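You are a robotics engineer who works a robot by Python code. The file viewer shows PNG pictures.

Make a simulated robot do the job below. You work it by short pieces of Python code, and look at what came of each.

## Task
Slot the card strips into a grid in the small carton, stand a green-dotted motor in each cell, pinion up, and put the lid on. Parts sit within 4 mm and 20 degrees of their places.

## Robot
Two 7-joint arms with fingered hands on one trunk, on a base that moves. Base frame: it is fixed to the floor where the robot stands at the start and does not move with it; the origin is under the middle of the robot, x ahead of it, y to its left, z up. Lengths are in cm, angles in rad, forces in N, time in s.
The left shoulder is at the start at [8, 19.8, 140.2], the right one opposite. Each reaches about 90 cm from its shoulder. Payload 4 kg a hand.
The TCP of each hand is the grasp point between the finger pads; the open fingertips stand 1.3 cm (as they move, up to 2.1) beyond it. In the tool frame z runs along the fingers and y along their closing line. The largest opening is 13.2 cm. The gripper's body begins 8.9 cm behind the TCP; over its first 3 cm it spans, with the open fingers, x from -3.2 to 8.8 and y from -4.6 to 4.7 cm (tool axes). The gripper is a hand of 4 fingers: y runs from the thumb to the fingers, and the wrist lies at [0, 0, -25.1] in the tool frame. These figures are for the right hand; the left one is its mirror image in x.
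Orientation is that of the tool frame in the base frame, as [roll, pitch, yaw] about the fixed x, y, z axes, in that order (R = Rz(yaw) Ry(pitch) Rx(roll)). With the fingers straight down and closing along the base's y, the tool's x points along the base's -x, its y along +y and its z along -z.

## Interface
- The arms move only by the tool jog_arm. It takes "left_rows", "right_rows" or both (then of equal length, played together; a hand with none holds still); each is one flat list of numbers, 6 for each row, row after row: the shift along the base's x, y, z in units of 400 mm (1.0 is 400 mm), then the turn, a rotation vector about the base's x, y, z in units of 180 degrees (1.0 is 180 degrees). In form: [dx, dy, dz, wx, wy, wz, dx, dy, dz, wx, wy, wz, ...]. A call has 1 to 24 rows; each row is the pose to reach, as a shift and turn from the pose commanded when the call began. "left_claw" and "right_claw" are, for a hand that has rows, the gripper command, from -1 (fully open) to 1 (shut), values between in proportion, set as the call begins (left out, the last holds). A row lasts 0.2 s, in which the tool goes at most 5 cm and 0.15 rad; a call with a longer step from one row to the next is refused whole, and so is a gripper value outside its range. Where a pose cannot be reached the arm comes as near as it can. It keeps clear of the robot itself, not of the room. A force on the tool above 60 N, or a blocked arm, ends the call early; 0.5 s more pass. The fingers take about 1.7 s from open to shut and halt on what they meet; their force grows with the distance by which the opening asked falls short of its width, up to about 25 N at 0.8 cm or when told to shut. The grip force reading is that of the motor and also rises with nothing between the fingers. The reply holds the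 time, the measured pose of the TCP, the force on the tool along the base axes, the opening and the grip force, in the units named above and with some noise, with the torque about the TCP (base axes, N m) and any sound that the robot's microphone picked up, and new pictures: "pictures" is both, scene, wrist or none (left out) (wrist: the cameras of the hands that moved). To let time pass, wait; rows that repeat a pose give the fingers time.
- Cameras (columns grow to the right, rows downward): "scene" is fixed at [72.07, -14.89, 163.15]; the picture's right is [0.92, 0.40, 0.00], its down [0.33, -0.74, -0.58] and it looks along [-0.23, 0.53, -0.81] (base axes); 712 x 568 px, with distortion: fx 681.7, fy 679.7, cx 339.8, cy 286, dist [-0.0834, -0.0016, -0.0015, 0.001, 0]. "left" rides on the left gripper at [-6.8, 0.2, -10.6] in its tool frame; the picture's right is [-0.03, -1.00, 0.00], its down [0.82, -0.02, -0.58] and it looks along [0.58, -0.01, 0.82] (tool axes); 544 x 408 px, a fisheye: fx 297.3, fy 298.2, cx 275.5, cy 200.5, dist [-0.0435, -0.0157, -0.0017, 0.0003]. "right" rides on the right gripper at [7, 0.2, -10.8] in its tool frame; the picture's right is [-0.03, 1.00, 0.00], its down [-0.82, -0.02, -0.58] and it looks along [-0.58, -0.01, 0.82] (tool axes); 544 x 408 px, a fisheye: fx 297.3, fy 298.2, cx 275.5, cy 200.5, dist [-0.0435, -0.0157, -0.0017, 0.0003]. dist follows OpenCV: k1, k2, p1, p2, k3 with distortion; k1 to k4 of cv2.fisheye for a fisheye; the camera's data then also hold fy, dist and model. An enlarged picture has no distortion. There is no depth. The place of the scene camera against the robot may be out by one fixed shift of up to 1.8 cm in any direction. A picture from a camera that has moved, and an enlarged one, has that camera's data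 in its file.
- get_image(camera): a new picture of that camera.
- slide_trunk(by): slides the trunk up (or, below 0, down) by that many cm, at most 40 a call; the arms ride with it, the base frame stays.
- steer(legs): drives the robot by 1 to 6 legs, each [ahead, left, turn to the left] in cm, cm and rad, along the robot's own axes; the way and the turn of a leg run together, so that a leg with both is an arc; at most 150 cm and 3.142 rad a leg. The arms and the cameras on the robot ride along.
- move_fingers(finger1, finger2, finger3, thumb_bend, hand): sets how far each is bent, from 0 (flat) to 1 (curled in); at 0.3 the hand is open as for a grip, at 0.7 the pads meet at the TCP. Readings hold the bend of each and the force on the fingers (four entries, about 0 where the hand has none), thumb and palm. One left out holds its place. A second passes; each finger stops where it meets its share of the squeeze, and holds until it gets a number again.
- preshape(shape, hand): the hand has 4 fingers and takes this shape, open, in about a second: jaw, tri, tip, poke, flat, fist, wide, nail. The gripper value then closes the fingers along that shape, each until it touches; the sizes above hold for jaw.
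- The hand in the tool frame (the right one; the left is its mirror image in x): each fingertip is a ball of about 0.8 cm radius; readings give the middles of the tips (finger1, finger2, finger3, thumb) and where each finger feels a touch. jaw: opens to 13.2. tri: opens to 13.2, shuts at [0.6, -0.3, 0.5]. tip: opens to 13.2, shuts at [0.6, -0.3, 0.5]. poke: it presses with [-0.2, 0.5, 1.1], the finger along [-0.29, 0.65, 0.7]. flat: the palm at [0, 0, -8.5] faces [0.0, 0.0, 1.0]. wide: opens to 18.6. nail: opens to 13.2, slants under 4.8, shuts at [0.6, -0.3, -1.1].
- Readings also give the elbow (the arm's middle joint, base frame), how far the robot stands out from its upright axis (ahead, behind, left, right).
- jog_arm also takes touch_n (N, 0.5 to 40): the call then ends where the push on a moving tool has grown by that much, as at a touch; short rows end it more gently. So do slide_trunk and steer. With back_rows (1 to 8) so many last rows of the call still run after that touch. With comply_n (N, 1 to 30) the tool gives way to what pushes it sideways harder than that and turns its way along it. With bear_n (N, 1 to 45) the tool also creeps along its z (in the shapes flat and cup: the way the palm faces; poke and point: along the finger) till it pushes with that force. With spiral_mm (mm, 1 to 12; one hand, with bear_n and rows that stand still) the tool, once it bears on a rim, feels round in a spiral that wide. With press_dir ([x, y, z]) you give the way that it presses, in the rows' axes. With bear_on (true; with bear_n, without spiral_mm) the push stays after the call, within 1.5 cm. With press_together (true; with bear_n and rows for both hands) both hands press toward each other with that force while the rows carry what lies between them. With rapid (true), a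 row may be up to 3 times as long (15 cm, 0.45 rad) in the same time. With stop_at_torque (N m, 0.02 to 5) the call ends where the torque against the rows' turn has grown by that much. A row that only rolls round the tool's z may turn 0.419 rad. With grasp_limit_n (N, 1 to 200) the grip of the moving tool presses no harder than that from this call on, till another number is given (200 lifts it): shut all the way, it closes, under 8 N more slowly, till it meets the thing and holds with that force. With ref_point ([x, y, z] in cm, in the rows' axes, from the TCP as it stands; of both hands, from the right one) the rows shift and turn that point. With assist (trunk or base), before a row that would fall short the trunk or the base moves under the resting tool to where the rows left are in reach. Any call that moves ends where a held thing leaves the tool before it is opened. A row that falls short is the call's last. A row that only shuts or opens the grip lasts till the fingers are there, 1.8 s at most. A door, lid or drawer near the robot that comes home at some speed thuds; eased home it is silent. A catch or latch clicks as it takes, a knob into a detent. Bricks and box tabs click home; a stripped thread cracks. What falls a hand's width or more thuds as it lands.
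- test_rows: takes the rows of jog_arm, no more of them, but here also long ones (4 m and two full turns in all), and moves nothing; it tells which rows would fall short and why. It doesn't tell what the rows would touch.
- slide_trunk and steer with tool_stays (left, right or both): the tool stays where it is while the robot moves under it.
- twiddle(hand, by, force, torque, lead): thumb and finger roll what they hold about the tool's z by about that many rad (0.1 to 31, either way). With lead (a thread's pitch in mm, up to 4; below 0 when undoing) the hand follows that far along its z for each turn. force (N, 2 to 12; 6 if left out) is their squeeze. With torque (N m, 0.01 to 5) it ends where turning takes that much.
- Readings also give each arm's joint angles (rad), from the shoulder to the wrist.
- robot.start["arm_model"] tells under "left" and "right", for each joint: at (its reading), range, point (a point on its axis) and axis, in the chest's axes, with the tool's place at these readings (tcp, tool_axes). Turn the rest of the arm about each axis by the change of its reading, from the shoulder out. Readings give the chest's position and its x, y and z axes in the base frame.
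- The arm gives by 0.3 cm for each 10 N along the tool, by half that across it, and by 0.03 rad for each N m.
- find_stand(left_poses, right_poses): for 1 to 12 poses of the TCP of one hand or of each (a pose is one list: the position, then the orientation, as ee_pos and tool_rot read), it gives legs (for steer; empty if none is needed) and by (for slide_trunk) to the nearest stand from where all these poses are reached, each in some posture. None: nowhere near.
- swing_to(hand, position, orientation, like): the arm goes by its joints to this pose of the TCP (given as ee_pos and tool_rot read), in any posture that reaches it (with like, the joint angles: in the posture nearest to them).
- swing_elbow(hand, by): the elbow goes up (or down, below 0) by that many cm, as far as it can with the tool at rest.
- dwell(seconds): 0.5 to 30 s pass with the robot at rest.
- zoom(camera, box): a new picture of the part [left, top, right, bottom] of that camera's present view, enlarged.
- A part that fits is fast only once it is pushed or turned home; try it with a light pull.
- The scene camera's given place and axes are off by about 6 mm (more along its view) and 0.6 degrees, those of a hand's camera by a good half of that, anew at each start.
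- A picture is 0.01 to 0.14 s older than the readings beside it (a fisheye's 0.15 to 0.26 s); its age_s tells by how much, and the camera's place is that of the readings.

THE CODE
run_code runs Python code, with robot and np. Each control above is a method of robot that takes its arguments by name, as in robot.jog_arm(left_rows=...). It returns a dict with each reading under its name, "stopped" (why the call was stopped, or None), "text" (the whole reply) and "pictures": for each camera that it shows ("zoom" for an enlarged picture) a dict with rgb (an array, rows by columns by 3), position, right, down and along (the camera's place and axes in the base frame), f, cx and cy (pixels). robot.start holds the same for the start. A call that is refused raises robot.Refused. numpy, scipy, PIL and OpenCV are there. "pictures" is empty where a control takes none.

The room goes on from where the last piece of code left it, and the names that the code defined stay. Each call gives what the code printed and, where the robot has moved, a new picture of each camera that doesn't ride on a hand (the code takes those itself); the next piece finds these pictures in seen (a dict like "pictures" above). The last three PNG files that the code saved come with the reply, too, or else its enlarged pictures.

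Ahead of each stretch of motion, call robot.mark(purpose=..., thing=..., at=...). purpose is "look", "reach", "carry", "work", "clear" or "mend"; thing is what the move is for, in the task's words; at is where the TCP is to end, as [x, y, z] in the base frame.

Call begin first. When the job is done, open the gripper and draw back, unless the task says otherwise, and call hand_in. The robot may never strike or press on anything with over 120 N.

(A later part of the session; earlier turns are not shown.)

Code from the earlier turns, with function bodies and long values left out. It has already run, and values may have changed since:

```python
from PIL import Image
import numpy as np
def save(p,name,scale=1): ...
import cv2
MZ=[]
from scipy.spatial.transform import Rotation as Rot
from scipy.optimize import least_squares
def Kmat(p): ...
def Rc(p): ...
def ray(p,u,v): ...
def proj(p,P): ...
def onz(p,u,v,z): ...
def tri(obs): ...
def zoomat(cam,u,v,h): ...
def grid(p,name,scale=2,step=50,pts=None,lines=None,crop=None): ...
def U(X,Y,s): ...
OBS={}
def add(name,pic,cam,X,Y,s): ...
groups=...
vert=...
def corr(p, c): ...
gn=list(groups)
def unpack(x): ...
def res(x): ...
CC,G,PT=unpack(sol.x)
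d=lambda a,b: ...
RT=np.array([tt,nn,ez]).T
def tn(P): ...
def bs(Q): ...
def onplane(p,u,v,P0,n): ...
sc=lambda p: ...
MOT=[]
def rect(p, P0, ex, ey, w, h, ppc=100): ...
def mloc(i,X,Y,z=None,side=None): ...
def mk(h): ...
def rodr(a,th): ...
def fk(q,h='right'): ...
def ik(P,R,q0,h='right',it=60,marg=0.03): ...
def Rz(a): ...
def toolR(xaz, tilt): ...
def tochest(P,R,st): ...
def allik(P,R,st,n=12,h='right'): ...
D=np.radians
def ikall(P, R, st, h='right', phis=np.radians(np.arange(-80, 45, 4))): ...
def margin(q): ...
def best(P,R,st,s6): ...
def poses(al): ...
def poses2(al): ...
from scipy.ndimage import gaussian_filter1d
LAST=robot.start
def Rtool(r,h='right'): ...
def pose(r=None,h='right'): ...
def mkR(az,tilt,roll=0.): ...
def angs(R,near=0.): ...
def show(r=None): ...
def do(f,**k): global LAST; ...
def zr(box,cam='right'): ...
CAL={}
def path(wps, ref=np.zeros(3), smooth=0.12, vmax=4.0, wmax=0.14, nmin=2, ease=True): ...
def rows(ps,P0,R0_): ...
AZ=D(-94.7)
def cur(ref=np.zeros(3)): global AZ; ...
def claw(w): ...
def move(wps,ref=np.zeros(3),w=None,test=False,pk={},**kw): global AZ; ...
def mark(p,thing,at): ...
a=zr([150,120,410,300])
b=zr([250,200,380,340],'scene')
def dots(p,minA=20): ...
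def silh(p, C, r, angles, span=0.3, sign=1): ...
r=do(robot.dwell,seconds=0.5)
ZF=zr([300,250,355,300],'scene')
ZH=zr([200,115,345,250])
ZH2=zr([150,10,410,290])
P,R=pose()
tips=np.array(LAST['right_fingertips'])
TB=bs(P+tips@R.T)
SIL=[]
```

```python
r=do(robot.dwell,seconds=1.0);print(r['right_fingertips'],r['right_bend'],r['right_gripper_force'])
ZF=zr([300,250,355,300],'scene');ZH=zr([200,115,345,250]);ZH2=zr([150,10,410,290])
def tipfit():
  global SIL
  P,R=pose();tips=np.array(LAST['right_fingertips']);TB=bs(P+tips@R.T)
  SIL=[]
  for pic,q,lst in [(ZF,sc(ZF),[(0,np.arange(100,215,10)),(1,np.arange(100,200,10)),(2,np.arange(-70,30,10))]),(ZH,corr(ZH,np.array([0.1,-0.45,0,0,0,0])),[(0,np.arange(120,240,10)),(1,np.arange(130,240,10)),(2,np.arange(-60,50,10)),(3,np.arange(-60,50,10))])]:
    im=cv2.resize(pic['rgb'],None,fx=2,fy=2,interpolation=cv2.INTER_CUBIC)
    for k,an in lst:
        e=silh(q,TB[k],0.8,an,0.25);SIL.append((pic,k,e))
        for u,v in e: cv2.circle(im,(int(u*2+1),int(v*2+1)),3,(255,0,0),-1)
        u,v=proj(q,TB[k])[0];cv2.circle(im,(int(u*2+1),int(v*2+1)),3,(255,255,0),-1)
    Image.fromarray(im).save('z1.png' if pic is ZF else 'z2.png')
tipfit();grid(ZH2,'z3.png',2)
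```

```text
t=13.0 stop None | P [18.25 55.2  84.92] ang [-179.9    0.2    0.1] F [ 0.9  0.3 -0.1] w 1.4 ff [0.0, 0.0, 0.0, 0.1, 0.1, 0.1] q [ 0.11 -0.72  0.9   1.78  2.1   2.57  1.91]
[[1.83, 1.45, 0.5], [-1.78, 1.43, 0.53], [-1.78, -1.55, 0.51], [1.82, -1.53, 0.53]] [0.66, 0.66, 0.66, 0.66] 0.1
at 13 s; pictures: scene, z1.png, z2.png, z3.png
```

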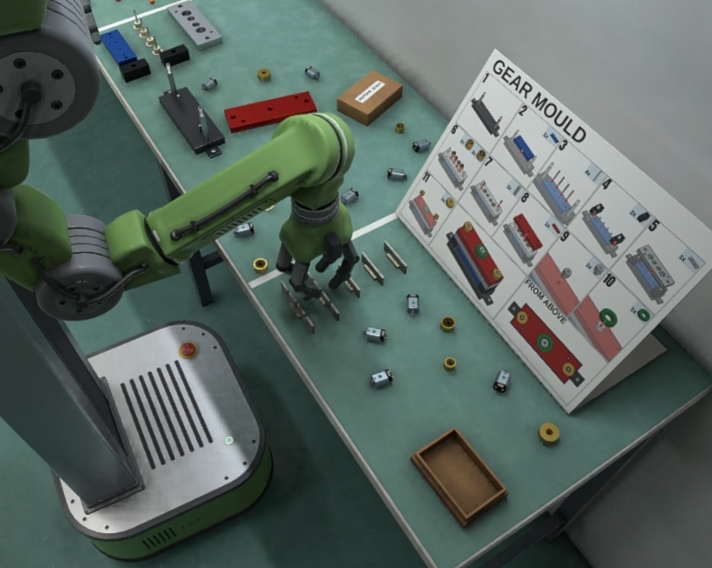

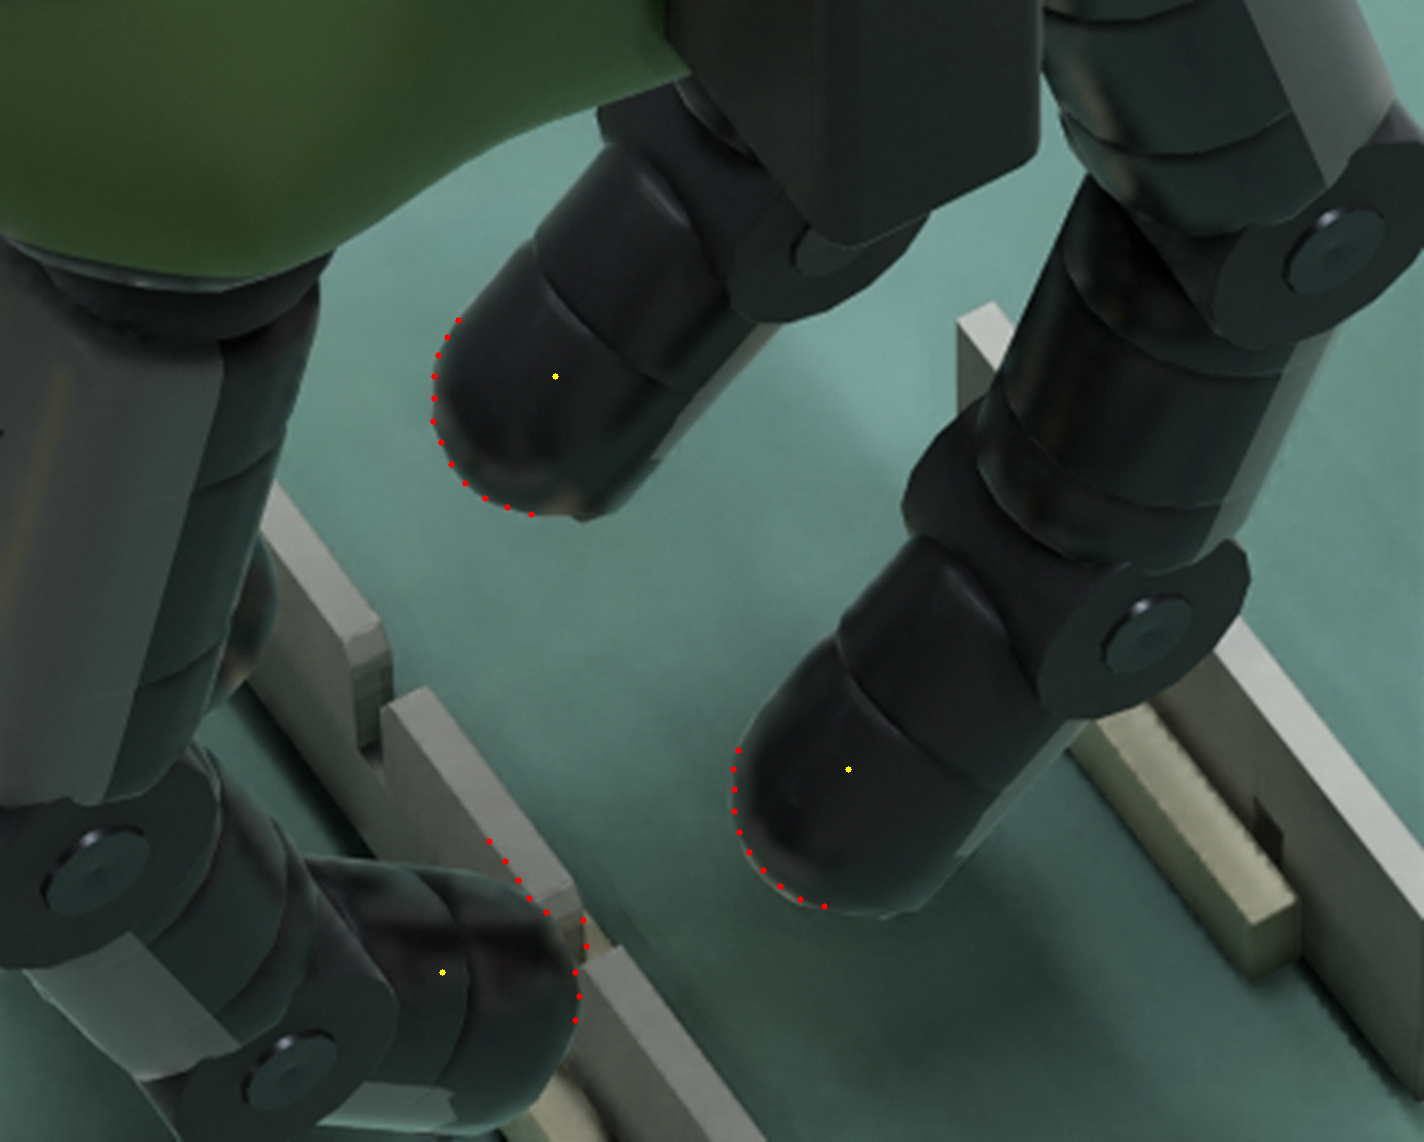

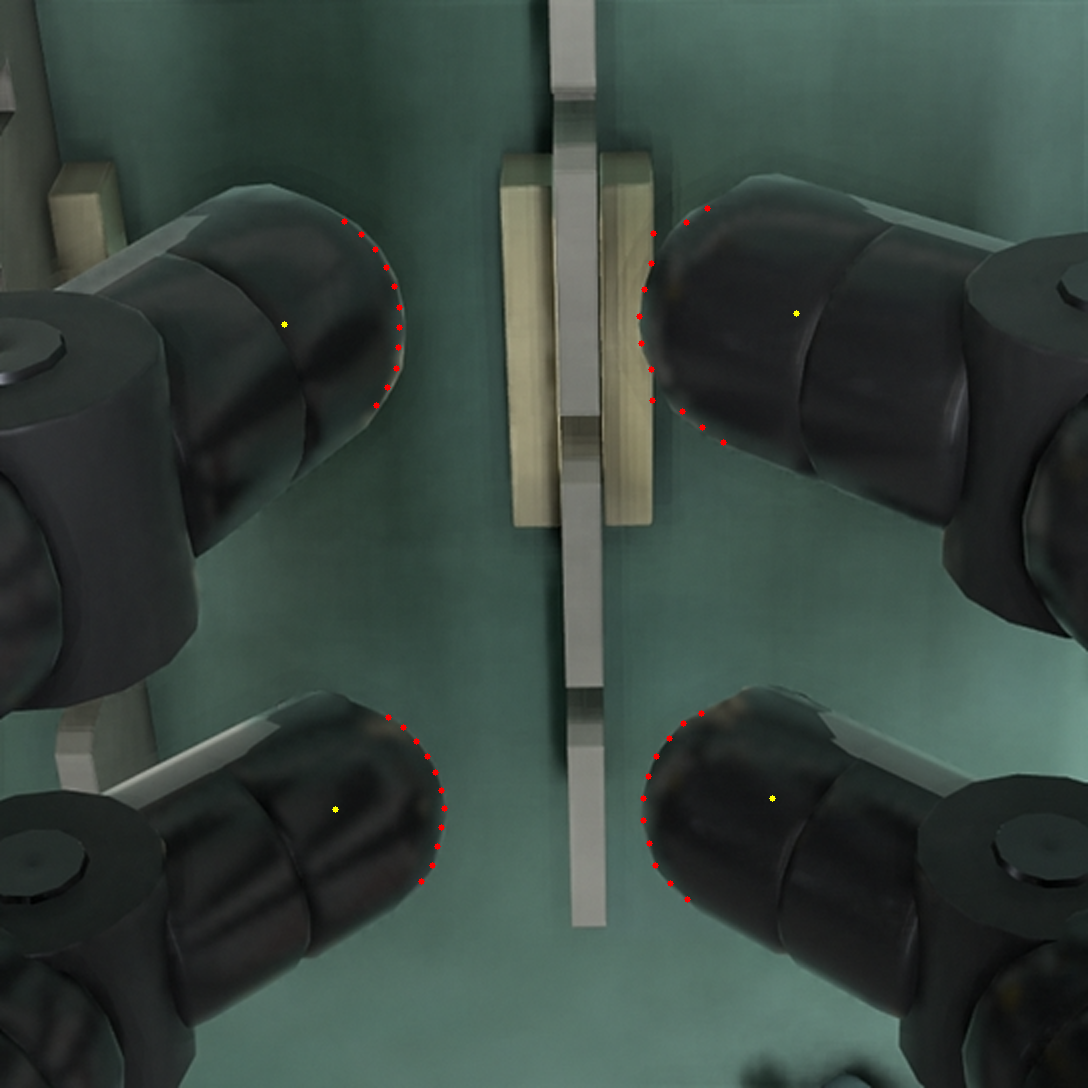

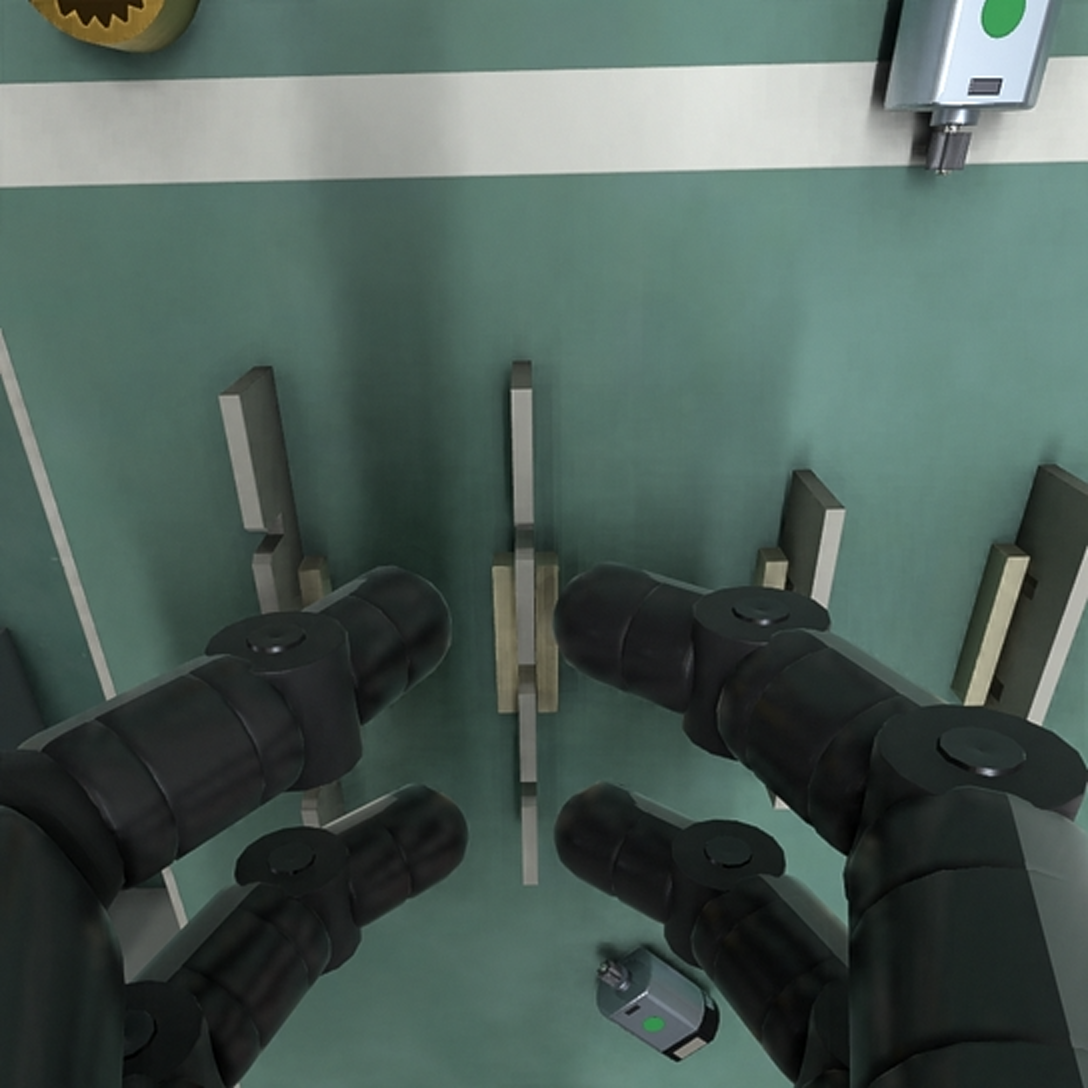

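```python
zb=CAL['b']['z'][1];za=CAL['a']['z'][0]
for n,x,y in [('L1f',134,568),('L1n',171,971),('L2f',326,567),('L2n',331,969),('S1f',539,655),('S1n',521,900),('S2f',727,653),('S2n',689,898),('S3f',912,649),('S3n',855,896),('m7',618,331)]: add(n,zb,'rb',x,y,2)
for n,x,y in [('oA',451,827),('oB',616,821),('oC',610,966),('oD',470,968),('m10',512,582)]: add(n,a,'rb',x,y,2)
for n,x,y in [('L1f',229,395),('L2f',521,389),('L2n',531,884),('S1f',835,509),('m9',653,1025)]: add(n,ZH2,'rc',x,y,2)
for n,x,y in [('r5',900,303),('r4',840,343),('r3',829,495),('r2',821,620),('r1',774,644),('post',951,56),('m4',329.5,466),('m5',198,572),('m3',267,753),('m2',373,858),('lidt',691,742),('lidt2',548,793),('lidt3',627,922),('lidt4',752,886),('lidb',680,709)]: add(n,za,'ra',x,y,2)
for i in range(12):
    c=max(dots(MZ[i]),key=lambda d:d[1])[0];OBS.setdefault('m%d'%i,[]).append((MZ[i],'s',c[0],c[1]))
groups['dot']=['m%d'%i for i in range(12)]
TCPK={'r':np.array(robot.start['right_ee_pos']),'ra':np.array(CAL['a']['r']['right_ee_pos']),'rb':np.array(CAL['b']['r']['right_ee_pos']),'rc':np.array(LAST['right_ee_pos'])}
KS=list(TCPK)
def pert(p,tcp,dl):
    q=dict(p);dR=Rot.from_rotvec(dl[3:]).as_matrix();q['position']=tcp+dl[:3]+dR@(np.array(p['position'])-tcp)
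    for k in ('right','down','along'): q[k]=dR@np.array(p[k])
    return q
names=list(OBS)
X0=np.array([PT[n] if n in PT else MOT[int(n[1:])] for n in names])
Rc_=Rtool(LAST);tipsN=np.array([[1.8,1.47,.52],[-1.8,1.47,.52],[-1.8,-1.53,.52],[1.8,-1.53,.52]])
SILR=[(pic,k,e if not(pic is ZF and k==2) else e[-3:]) for pic,k,e in SIL]
NB=18+24+12+1
def unpack(x): return {'s':x[:6],'r':x[6:12],'l':x[12:18]},dict(zip(KS,x[18:42].reshape(4,6))),x[42:54].reshape(4,3),x[54],dict(zip(gn,x[NB:NB+len(gn)])),dict(zip(names,x[NB+len(gn):].reshape(-1,3)))
def res(x):
    C,DL,dt,rad,G,P=unpack(x);r=[];cache={}
    def cam(pic,c):
        k=id(pic)
        if k not in cache: cache[k]=corr(pic,C[c]) if c in 'sl' else pert(corr(pic,C['r']),TCPK[c],DL[c])
        return cache[k]
    for n in names:
        for pic,c,u,v in OBS[n]: r+=list((proj(cam(pic,c),P[n])[0]-[u,v])/0.6)
    for g in gn: r+=[(P[n][2]-G[g])/0.01 for n in groups[g]]
    for a_,b_ in vert: r+=list((P[a_]-P[b_])[:2]/0.02)
    B=TCPK['rc']+DL['rc'][:3]+(tipsN+dt)@(Rot.from_rotvec(DL['rc'][3:]).as_matrix()@Rc_).T
    for pic,k,e in SILR:
        q=cam(pic,'s' if pic is ZF else 'rc');Rq=Rc(q);dd=np.c_[(e[:,0]-q['cx'])/q['f'],(e[:,1]-q['cy'])/q['f'],np.ones(len(e))]@Rq.T;dd/=np.linalg.norm(dd,axis=1)[:,None]
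        r+=list((np.linalg.norm(np.cross(B[k]-q['position'],dd),axis=1)-rad)/0.025)
    r+=list(C['s'][:3]/1.0)+list(C['s'][3:]/0.007)+list(dt.ravel()/0.025)+[(rad-0.8)/0.02]
    for k in 'rl': r+=list(C[k][:3]/0.3)+list(C[k][3:]/0.005)
    for k in KS: r+=list(DL[k][:3]/0.1)+list(DL[k][3:]/0.003)
    return np.array(r)
x0=np.r_[CC['s'],CC['r'],CC['l'],np.zeros(36),0.8,[G[g] for g in gn],X0.ravel()]
sol=least_squares(res,x0,loss='soft_l1',f_scale=2.0,x_scale='jac')
CC,DL,dt,rad,G,PT=unpack(sol.x);print(sol.cost,CC,DL,dt,rad,G,sep='\n')
cov=np.linalg.inv(sol.jac.T@sol.jac);print(np.sqrt(np.diag(cov))[:62])
for n in names: print(n,tn(PT[n]),end=' | ')
d=lambda a,b:np.linalg.norm(PT[a]-PT[b])
print()
for a_,b_ in [('L1f','L1n'),('L2f','L2n'),('S1f','S1n'),('S2f','S2n'),('S3f','S3n'),('iA','iB'),('iB','iC'),('iC','iD'),('iD','iA'),('oA','oB'),('oB','oC'),('lA','lD'),('lD','lC'),('lidt','lidt2'),('lidt2','lidt3')]: print(a_,b_,d(a_,b_).round(3),np.degrees(np.arctan2(*tn(PT[b_]-PT[a_])[1::-1])).round(2))
print('true tcp now',tn(TCPK['rc']+DL['rc'][:3]),np.degrees(angs(RT.T@Rot.from_rotvec(DL['rc'][3:]).as_matrix()@Rc_,D(-180))))
q=pert(corr(ZH2,CC['r']),TCPK['rc'],DL['rc']);T=TCPK['rc']+DL['rc'][:3]
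for X,Y,xx in [(761,612,2.85),(982,750,2.95),(275,638,2.85),(728,851,-0.75),(292,856,-0.75)]: print(Rc_.T@(onplane(q,*U(X,Y,2),T+xx*Rc_[:,0],Rc_[:,0])-T))
```

```text
68.79084476155637
{'s': array([-0.317,  0.432, -0.942, -0.005, -0.002, -0.003]), 'r': array([ 0.199, -0.424, -0.067,  0.003,  0.001, -0.002]), 'l': array([ 0.301, -0.257, -0.902, -0.   ,  0.003,  0.002])}
{'r': array([ 0.039,  0.036, -0.077,  0.   , -0.002, -0.003]), 'ra': array([ 0.067,  0.102, -0.021,  0.003, -0.001,  0.001]), 'rb': array([-0.142,  0.022,  0.041,  0.002,  0.003,  0.007]), 'rc': array([-0.042, -0.133,  0.018, -0.   ,  0.002, -0.001])}
[[ 0.016 -0.021  0.009]
 [-0.029 -0.008 -0.015]
 [-0.013  0.032 -0.001]
 [ 0.017 -0.009  0.007]]
0.7888596669740631
{'table': np.float64(79.94185978816574), 'strip': np.float64(82.00594323826502), 'rim': np.float64(82.46839052723742), 'ledge': np.float64(81.26511961047598), 'dot': np.float64(81.42446801903014), 'red': np.float64(81.37467874584365), 'lid': np.float64(82.76573887071788)}
[0.193 0.161 0.26  0.001 0.002 0.002 0.034 0.031 0.049 0.002 0.002 0.002 0.101 0.126 0.118 0.003 0.002 0.003 0.079 0.085 0.069 0.002 0.002 0.002 0.085 0.091
 0.066 0.003 0.002 0.002 0.069 0.067 0.063 0.002 0.002 0.002 0.063 0.064 0.066 0.003 0.003 0.002 0.018 0.018 0.021 0.02  0.018 0.02  0.02  0.02  0.022 0.02
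 0.019 0.024 0.009 0.076 0.071 0.074 0.077 0.074 0.088 0.074]
L1f [13.933 51.169 82.004] | L1n [23.258 51.142 82.007] | L1nb [23.261 51.132 79.941] | L2f [13.95  55.337 82.005] | L2n [23.268 55.32  82.005] | L2nb [23.266 55.318 79.942] | S1f [15.776 60.107 82.007] | S1n [21.45  60.093 82.007] | S1nb [21.454 60.089 79.941] | S2f [15.801 64.292 82.008] | S2n [21.457 64.279 82.004] | S2nb [21.456 64.286 79.943] | S3f [15.787 68.452 82.007] | S3n [21.47  68.453 82.005] | S3nb [21.474 68.463 79.943] | m7 [ 9.906 61.252 81.424] | oA [46.471 52.204 82.472] | oB [46.239 58.606 82.463] | oC [56.258 58.949 82.468] | oD [56.49  52.543 82.474] | iA [46.752 52.534 82.473] | iB [46.544 58.329 82.462] | iC [55.966 58.642 82.467] | iD [56.167 52.848 82.469] | lA [46.133 51.863 81.266] | lC [56.615 59.281 81.266] | lD [56.843 52.234 81.264] | bA [46.143 51.868 79.943] | bD [56.829 52.233 79.94 ] | bC [56.619 59.278 79.941] | r1 [-20.11   75.341  81.375] | r2 [-22.004  74.255  81.374] | r3 [-21.707  68.563  81.375] | r4 [-21.417  62.883  81.374] | r5 [-23.305  61.796  81.375] | nut [-31.781  72.624  81.397] | m1 [-27.173  80.958  81.424] | m4 [-2.543 65.362 81.423] | rb1 [-17.335  75.88   79.941] | rb2 [-21.069  60.098  79.942] | post [-20.608  55.203  88.573] | lidb [-16.207  79.563  79.943] | lidt [-16.2    79.568  82.764] | m0 [-34.978  62.229  81.424] | lidt2 [-9.508 81.901 82.767] | lidb2 [-9.509 81.894 79.941] | lidt3 [-13.031  92.021  82.765] | lidb3 [-13.029  92.03   79.943] | lidt4 [-19.734  89.707  82.767] | m10 [34.657 54.859 81.426] | m9 [28.26  58.156 81.425] | m5 [ 4.005 69.249 81.424] | m3 [ 3.941 79.101 81.425] | m2 [ 0.38  86.932 81.425] | m6 [ 1.172 51.298 81.424] | m8 [27.167 65.73  81.424] | m11 [43.76  69.01  81.424] | 
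L1f L1n 9.325 -0.16
L2f L2n 9.318 -0.11
S1f S1n 5.674 -0.14
S2f S2n 5.657 -0.13
S3f S3n 5.683 0.01
iA iB 5.799 92.06
iB iC 9.427 1.9
iC iD 5.798 -88.01
iD iA 9.42 -178.09
oA oB 6.406 92.08
oB oC 10.024 1.96
lA lD 10.716 1.98
lD lC 7.051 91.85
lidt lidt2 7.087 19.22
lidt2 lidt3 10.716 109.2
true tcp now [18.294 55.065 84.938] [-179.943    0.243    0.153]
[ 2.85   2.932 -1.448]
[ 2.95   4.107 -4.458]
[ 2.85  -2.421 -1.835]
[-0.75   2.984 -1.258]
[-0.75  -2.98  -1.192]
at 13 s; pictures: none, as the robot has not moved
```

```python
ZT=G['table'];sc=lambda p:corr(p,CC['s']);hc=lambda p:corr(p,CC['r'])
def rel(dP,drot=(0,0,0),n=3,hold=0,ref=None,**kw):
    # straight shift (tn axes) and small turn (deg, tn axes) about 'ref' (offset from the TCP, tn axes)
    dP=np.array(dP,float);w=np.radians(drot);o=[]
    fr=[(1-np.cos(np.pi*(k+1)/n))/2 for k in range(n)]+[1.]*hold
    for f in fr:
        p=dP*f
        if ref is not None: p=p+ref-Rot.from_rotvec(w*f).apply(ref)
        o+=list(bs(p)/40)+list(bs(w*f)/np.pi)
    return do(robot.jog_arm,right_rows=[float(x) for x in o],**kw)
def still(n=1,**kw): return do(robot.jog_arm,right_rows=[0.]*(6*n),**kw)
mark('reach','long card strip',[18.6,55.35,82.27])
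r=rel([0.31,0.28,-2.67],(0,0,-0.15),n=4,hold=1,pictures='none')
ZH2=zr([150,10,410,290]);grid(ZH2,'z1.png',2)
ZF=zr([285,255,355,335],'scene');grid(ZF,'z2.png',2);print(r['right_fingertips'])
```

```text
t=14.3 stop None | P [18.59 55.5  82.27] ang [179.7  -0.   -0.3] F [ 0.5 -0.4 -0.9] w 1.4 ff [0.1, 0.0, 0.1, 0.1, 0.0, 0.0] q [ 0.11 -0.65  0.76  1.79  2.2   2.45  2.01]
[[1.83, 1.45, 0.5], [-1.78, 1.43, 0.53], [-1.78, -1.55, 0.51], [1.82, -1.53, 0.53]]
at 14 s; pictures: scene, z1.png, z2.png
```

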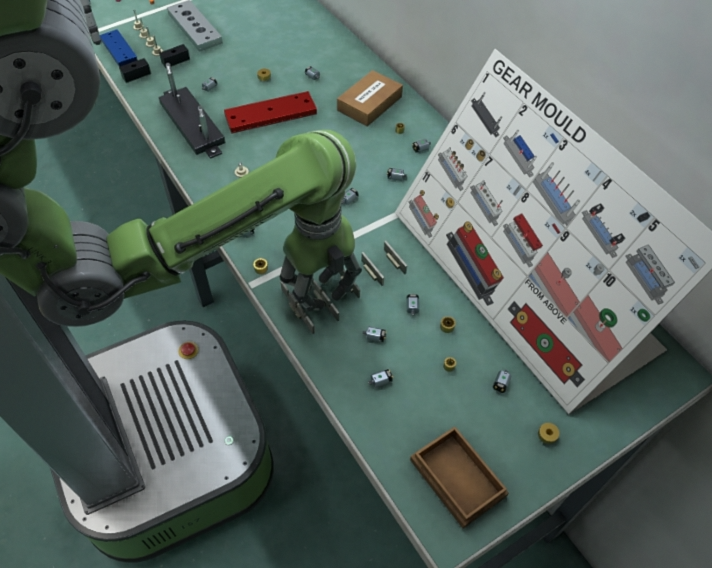

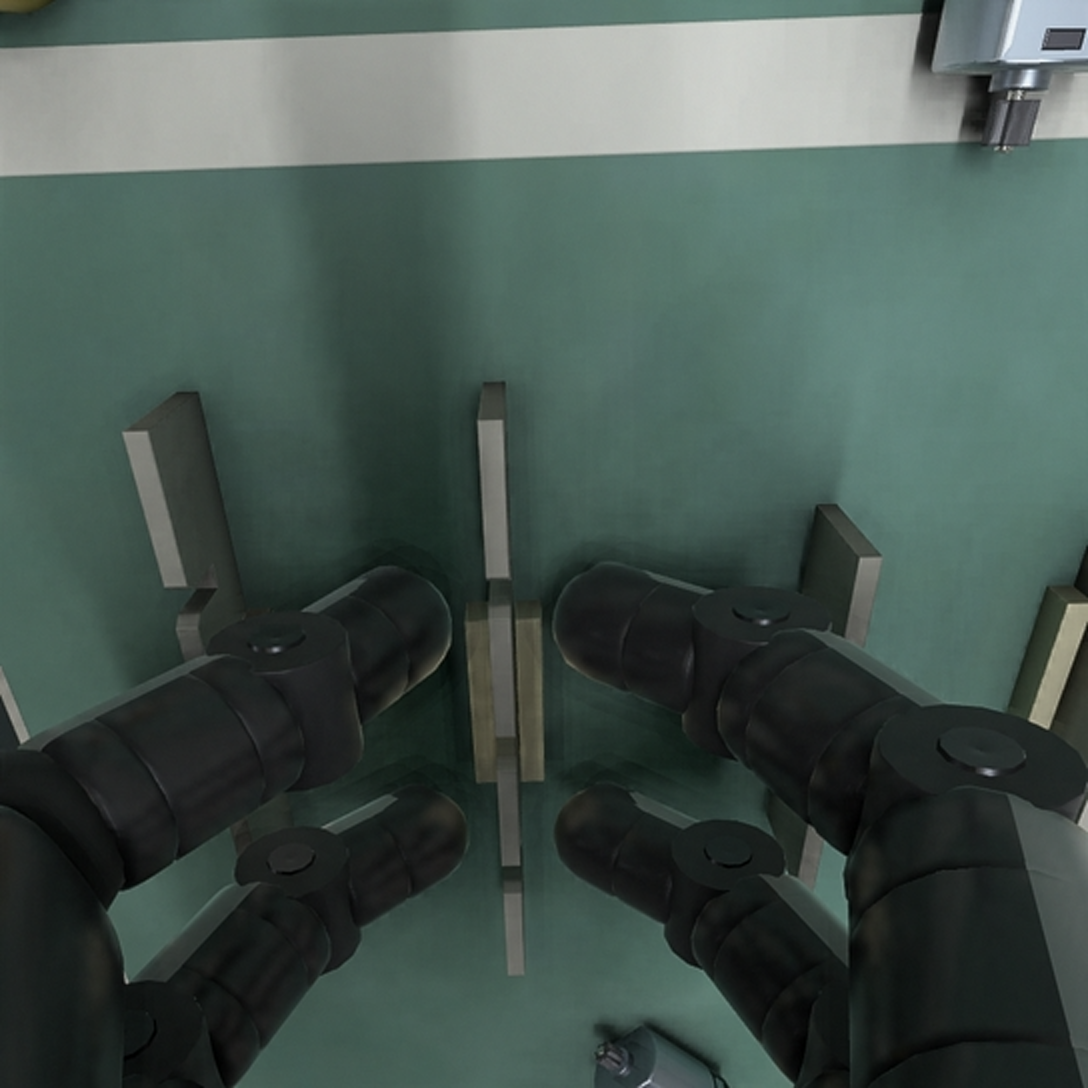

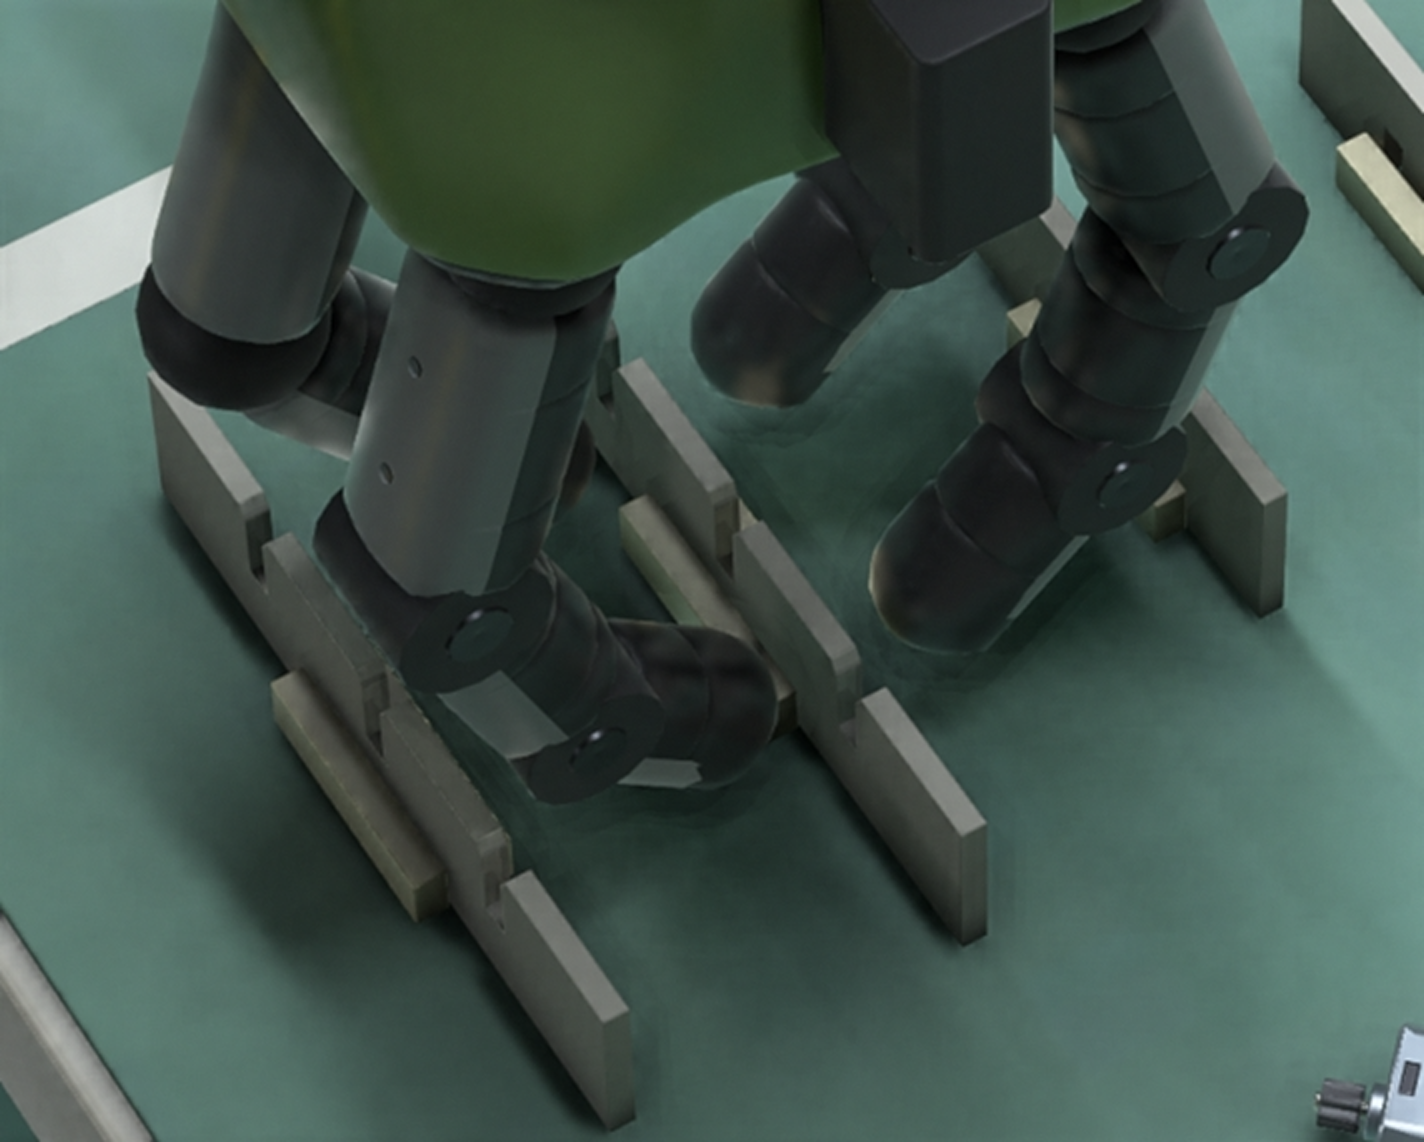

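```python
def loc(pic,pairs,s=2,sig=0.6):
    # hand pose (tn) from known base-frame points; returns the error of the readings
    T=np.array(LAST['right_ee_pos'],float);q=hc(pic)
    f=lambda dl:np.r_[np.concatenate([(proj(pert(q,T,dl),P)[0]-U(X,Y,s))/sig for P,X,Y in pairs]),dl[:3]/0.15,dl[3:]/0.004]
    so=least_squares(f,np.zeros(6));dl=so.x
    print('true',tn(T+dl[:3]),np.degrees(angs(RT.T@Rot.from_rotvec(dl[3:]).as_matrix()@Rtool(LAST),AZ)),'d',tn(dl[:3]),'cost',so.cost);return dl
bot=lambda n:np.r_[PT[n][:2],ZT]
dl=loc(ZH2,[(PT['L1f'],135,431),(PT['L2f'],491,420),(PT['L2n'],516,974),(PT['S1f'],872,556),(bot('L2f'),494,382),(bot('S1f'),826,505),(bot('L1f'),188,392)])
zt=LAST['right_ee_pos'][2]+dl[2];print('grip depth',G['strip']-(zt-0.48))
if 0.15<G['strip']-(zt-0.48)<0.35:
    r=still(1,right_claw=1.0,grasp_limit_n=6,pictures='none');print(r['text'])
    grid(zr([150,10,410,290]),'z1.png',2)
```

```text
true [18.666 55.372 82.39 ] [-180.471   -0.025   -0.384] d [ 0.081 -0.123  0.12 ] cost 2.3114751494208416
grip depth 0.096049155030002
at 14 s; pictures: none, as the robot has not moved
```

```python
r=rel([-0.03,0,-0.13],(0,0,0.2),n=1,hold=4,right_claw=1.0,grasp_limit_n=6,pictures='none');print(r['text'])
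ZH2=zr([150,10,410,290]);grid(ZH2,'z1.png',2)
```

```text
t=15.7 stop None | P [18.73 55.59 82.17] ang [179.7  -0.   -0.3] F [ 0.3 -2.1  0.7] w 0.01 ff [5.5, 4.6, 5.2, 0.0, 6.0, 0.0] q [ 0.11 -0.64  0.76  1.79  2.2   2.44  2.02]
clock: 15.7
left_ee_pos: [-18.16, 66.52, 92.15]
left_tool_rot: [-3.138, -0.004, -2.246]
left_force: [0.6, 0.5, 0.1]
left_mean force: [-0.2, 0.01, 0.02]
left_ft_torque: [0.0, 0.0, 0.03]
left_grip_width: 13.16
left_gripper_force: 0.0
left_shape: jaw
left_bend: [0.3, 0.3, 0.3, 0.3]
left_finger forces: [0.0, 0.0, 0.0, 0.1, 0.0, 0.0]
left_fingertips: [[-1.76, 7.44, 0.41], [1.85, 7.43, 0.51], [1.85, -7.41, 0.43], [-1.76, -7.44, 0.47]]
left_joint angles: [1.251, -0.763, 1.333, 1.492, 1.827, 2.88, 2.149]
left_elbow: [-2.41, 42.47, 105.85]
right_ee_pos: [46.66, 35.55, 82.17]
right_tool_rot: [3.136, 0.0, 2.541]
right_force: [-0.9, -1.9, 0.7]
right_mean force: [-0.55, -0.66, 0.17]
right_ft_torque: [-0.02, -0.03, 0.01]
right_grip_width: 0.01
right_gripper_force: 6.1
right_shape: jaw
right_bend: [0.7, 0.7, 0.71, 0.7]
right_finger forces: [5.5, 4.6, 5.2, 0.0, 6.0, 0.0]
right_fingertips: [[1.83, 0.84, 0.47], [-1.8, 0.8, 0.39], [-1.78, -0.71, 0.5], [1.79, -0.7, 0.49]]
right_touch: [[1.78, 0.16, 0.37], [-1.77, 0.17, 0.32], [-1.79, -0.12, 0.54], [1.92, -0.09, 0.4]]
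right_joint angles: [0.112, -0.644, 0.759, 1.791, 2.203, 2.443, 2.016]
right_elbow: [25.21, 14.28, 101.01]
right joints allow a turn about the tool's z of: [1.222, -1.571]
trunk travel left (down, up): [-70.9, 13.1]
robot x, y, heading: [7.93, 23.64, 0.897]
stands out: [39.3, 27.5, 55.7, 28.3]
chest position: [8.09, 23.61, 130.4]
chest axes: [[0.6249, 0.7807, -0.0003], [-0.7807, 0.6249, -0.0004], [-0.0001, 0.0005, 1.0]]
at 16 s; pictures: scene, z1.png
```

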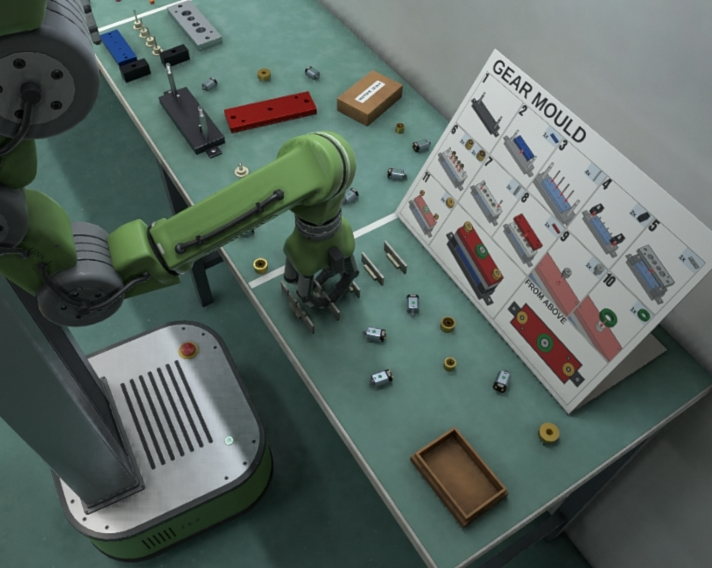

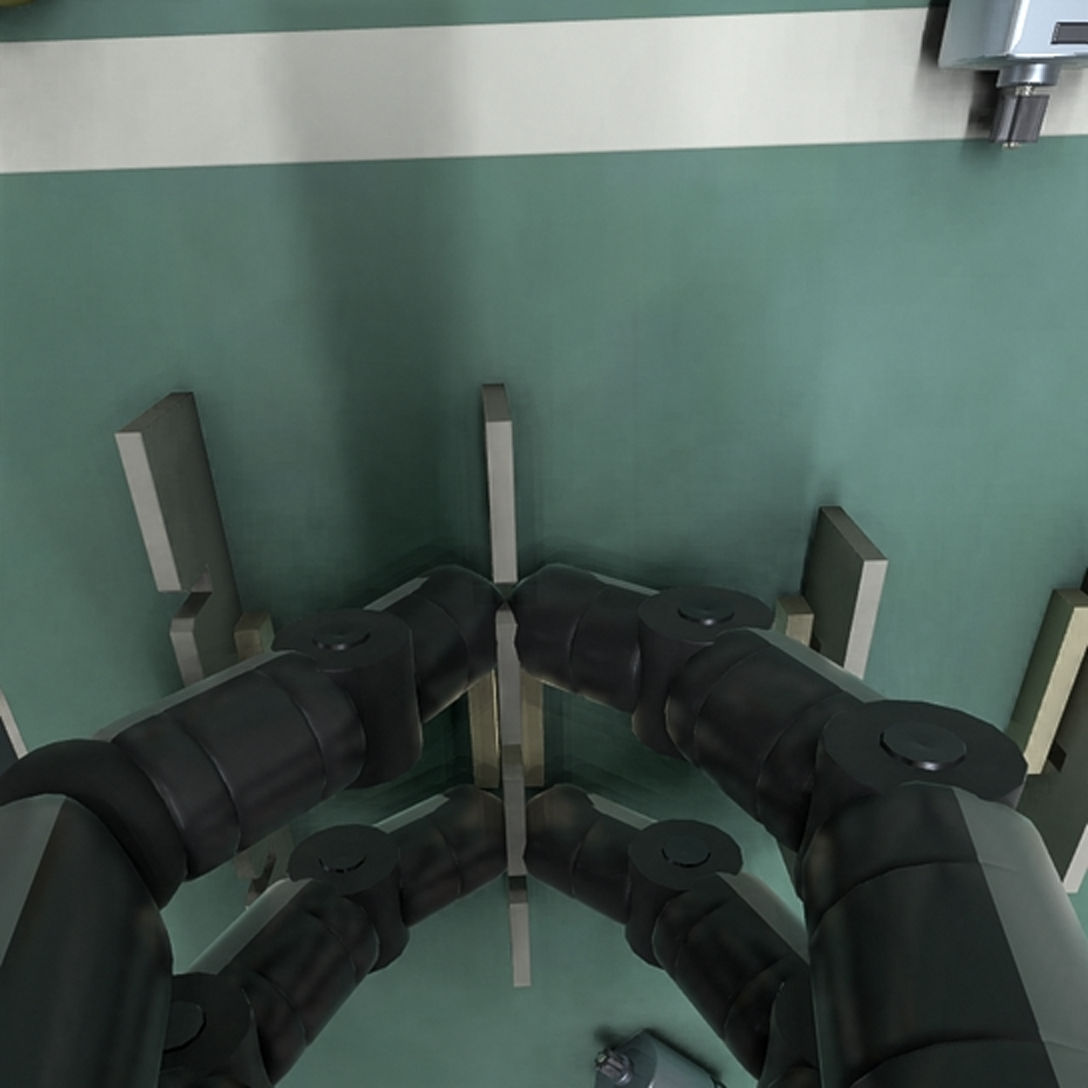

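```python
CEN=tn(np.mean([PT[k] for k in ('iA','iB','iC','iD')],axis=0));CY=D(1.97);ZR=G['rim']
def cart(u,v,z): return np.array([CEN[0]+u*np.cos(CY)-v*np.sin(CY),CEN[1]+u*np.sin(CY)+v*np.cos(CY),z])
c=cur();tg=cart(0,1.017,85.3)+[0,0.1,-0.05]
mark('carry','long card strip',tg)
r=move([[c[0],c[1],85.0,c[3],0],[c[0]+4,c[1],87,c[3],0],[tg[0]-3,tg[1],87,D(-180)+CY,0],[*tg,D(-180)+CY,0]],pk=dict(smooth=0.03,vmax=3.5),pictures='none')
r=still(1,pictures='none');print(r['right_fingertips'],r.get('right_touch'))
ZH2=zr([150,10,410,290]);grid(ZH2,'z1.png',2)
ZF=zr([400,410,520,530],'scene');grid(ZF,'z2.png',2)
```

```text
t=19.8 stop None | P [51.29 56.75 85.12] ang [-177.7   -0.1   -0.1] F [-0.4 -0.4  0.2] w 0.01 ff [5.3, 4.9, 5.0, 0.0, 5.4, 0.1] q [0.88 0.04 0.8  1.03 2.25 2.38 1.25]
t=20.1 stop None | P [51.28 56.74 85.12] ang [-177.7    0.1   -0.1] F [-0.3  0.1 -0.6] w 0.01 ff [5.2, 4.9, 5.0, 0.1, 5.3, 0.0] q [0.88 0.04 0.8  1.03 2.25 2.38 1.25]
[[1.83, 0.84, 0.47], [-1.8, 0.8, 0.39], [-1.78, -0.71, 0.5], [1.79, -0.7, 0.49]] [[1.83, 0.22, 0.44], [-1.85, 0.21, 0.43], [-1.78, -0.12, 0.43], [1.81, -0.12, 0.44]]
at 20 s; pictures: scene, z1.png, z2.png
```

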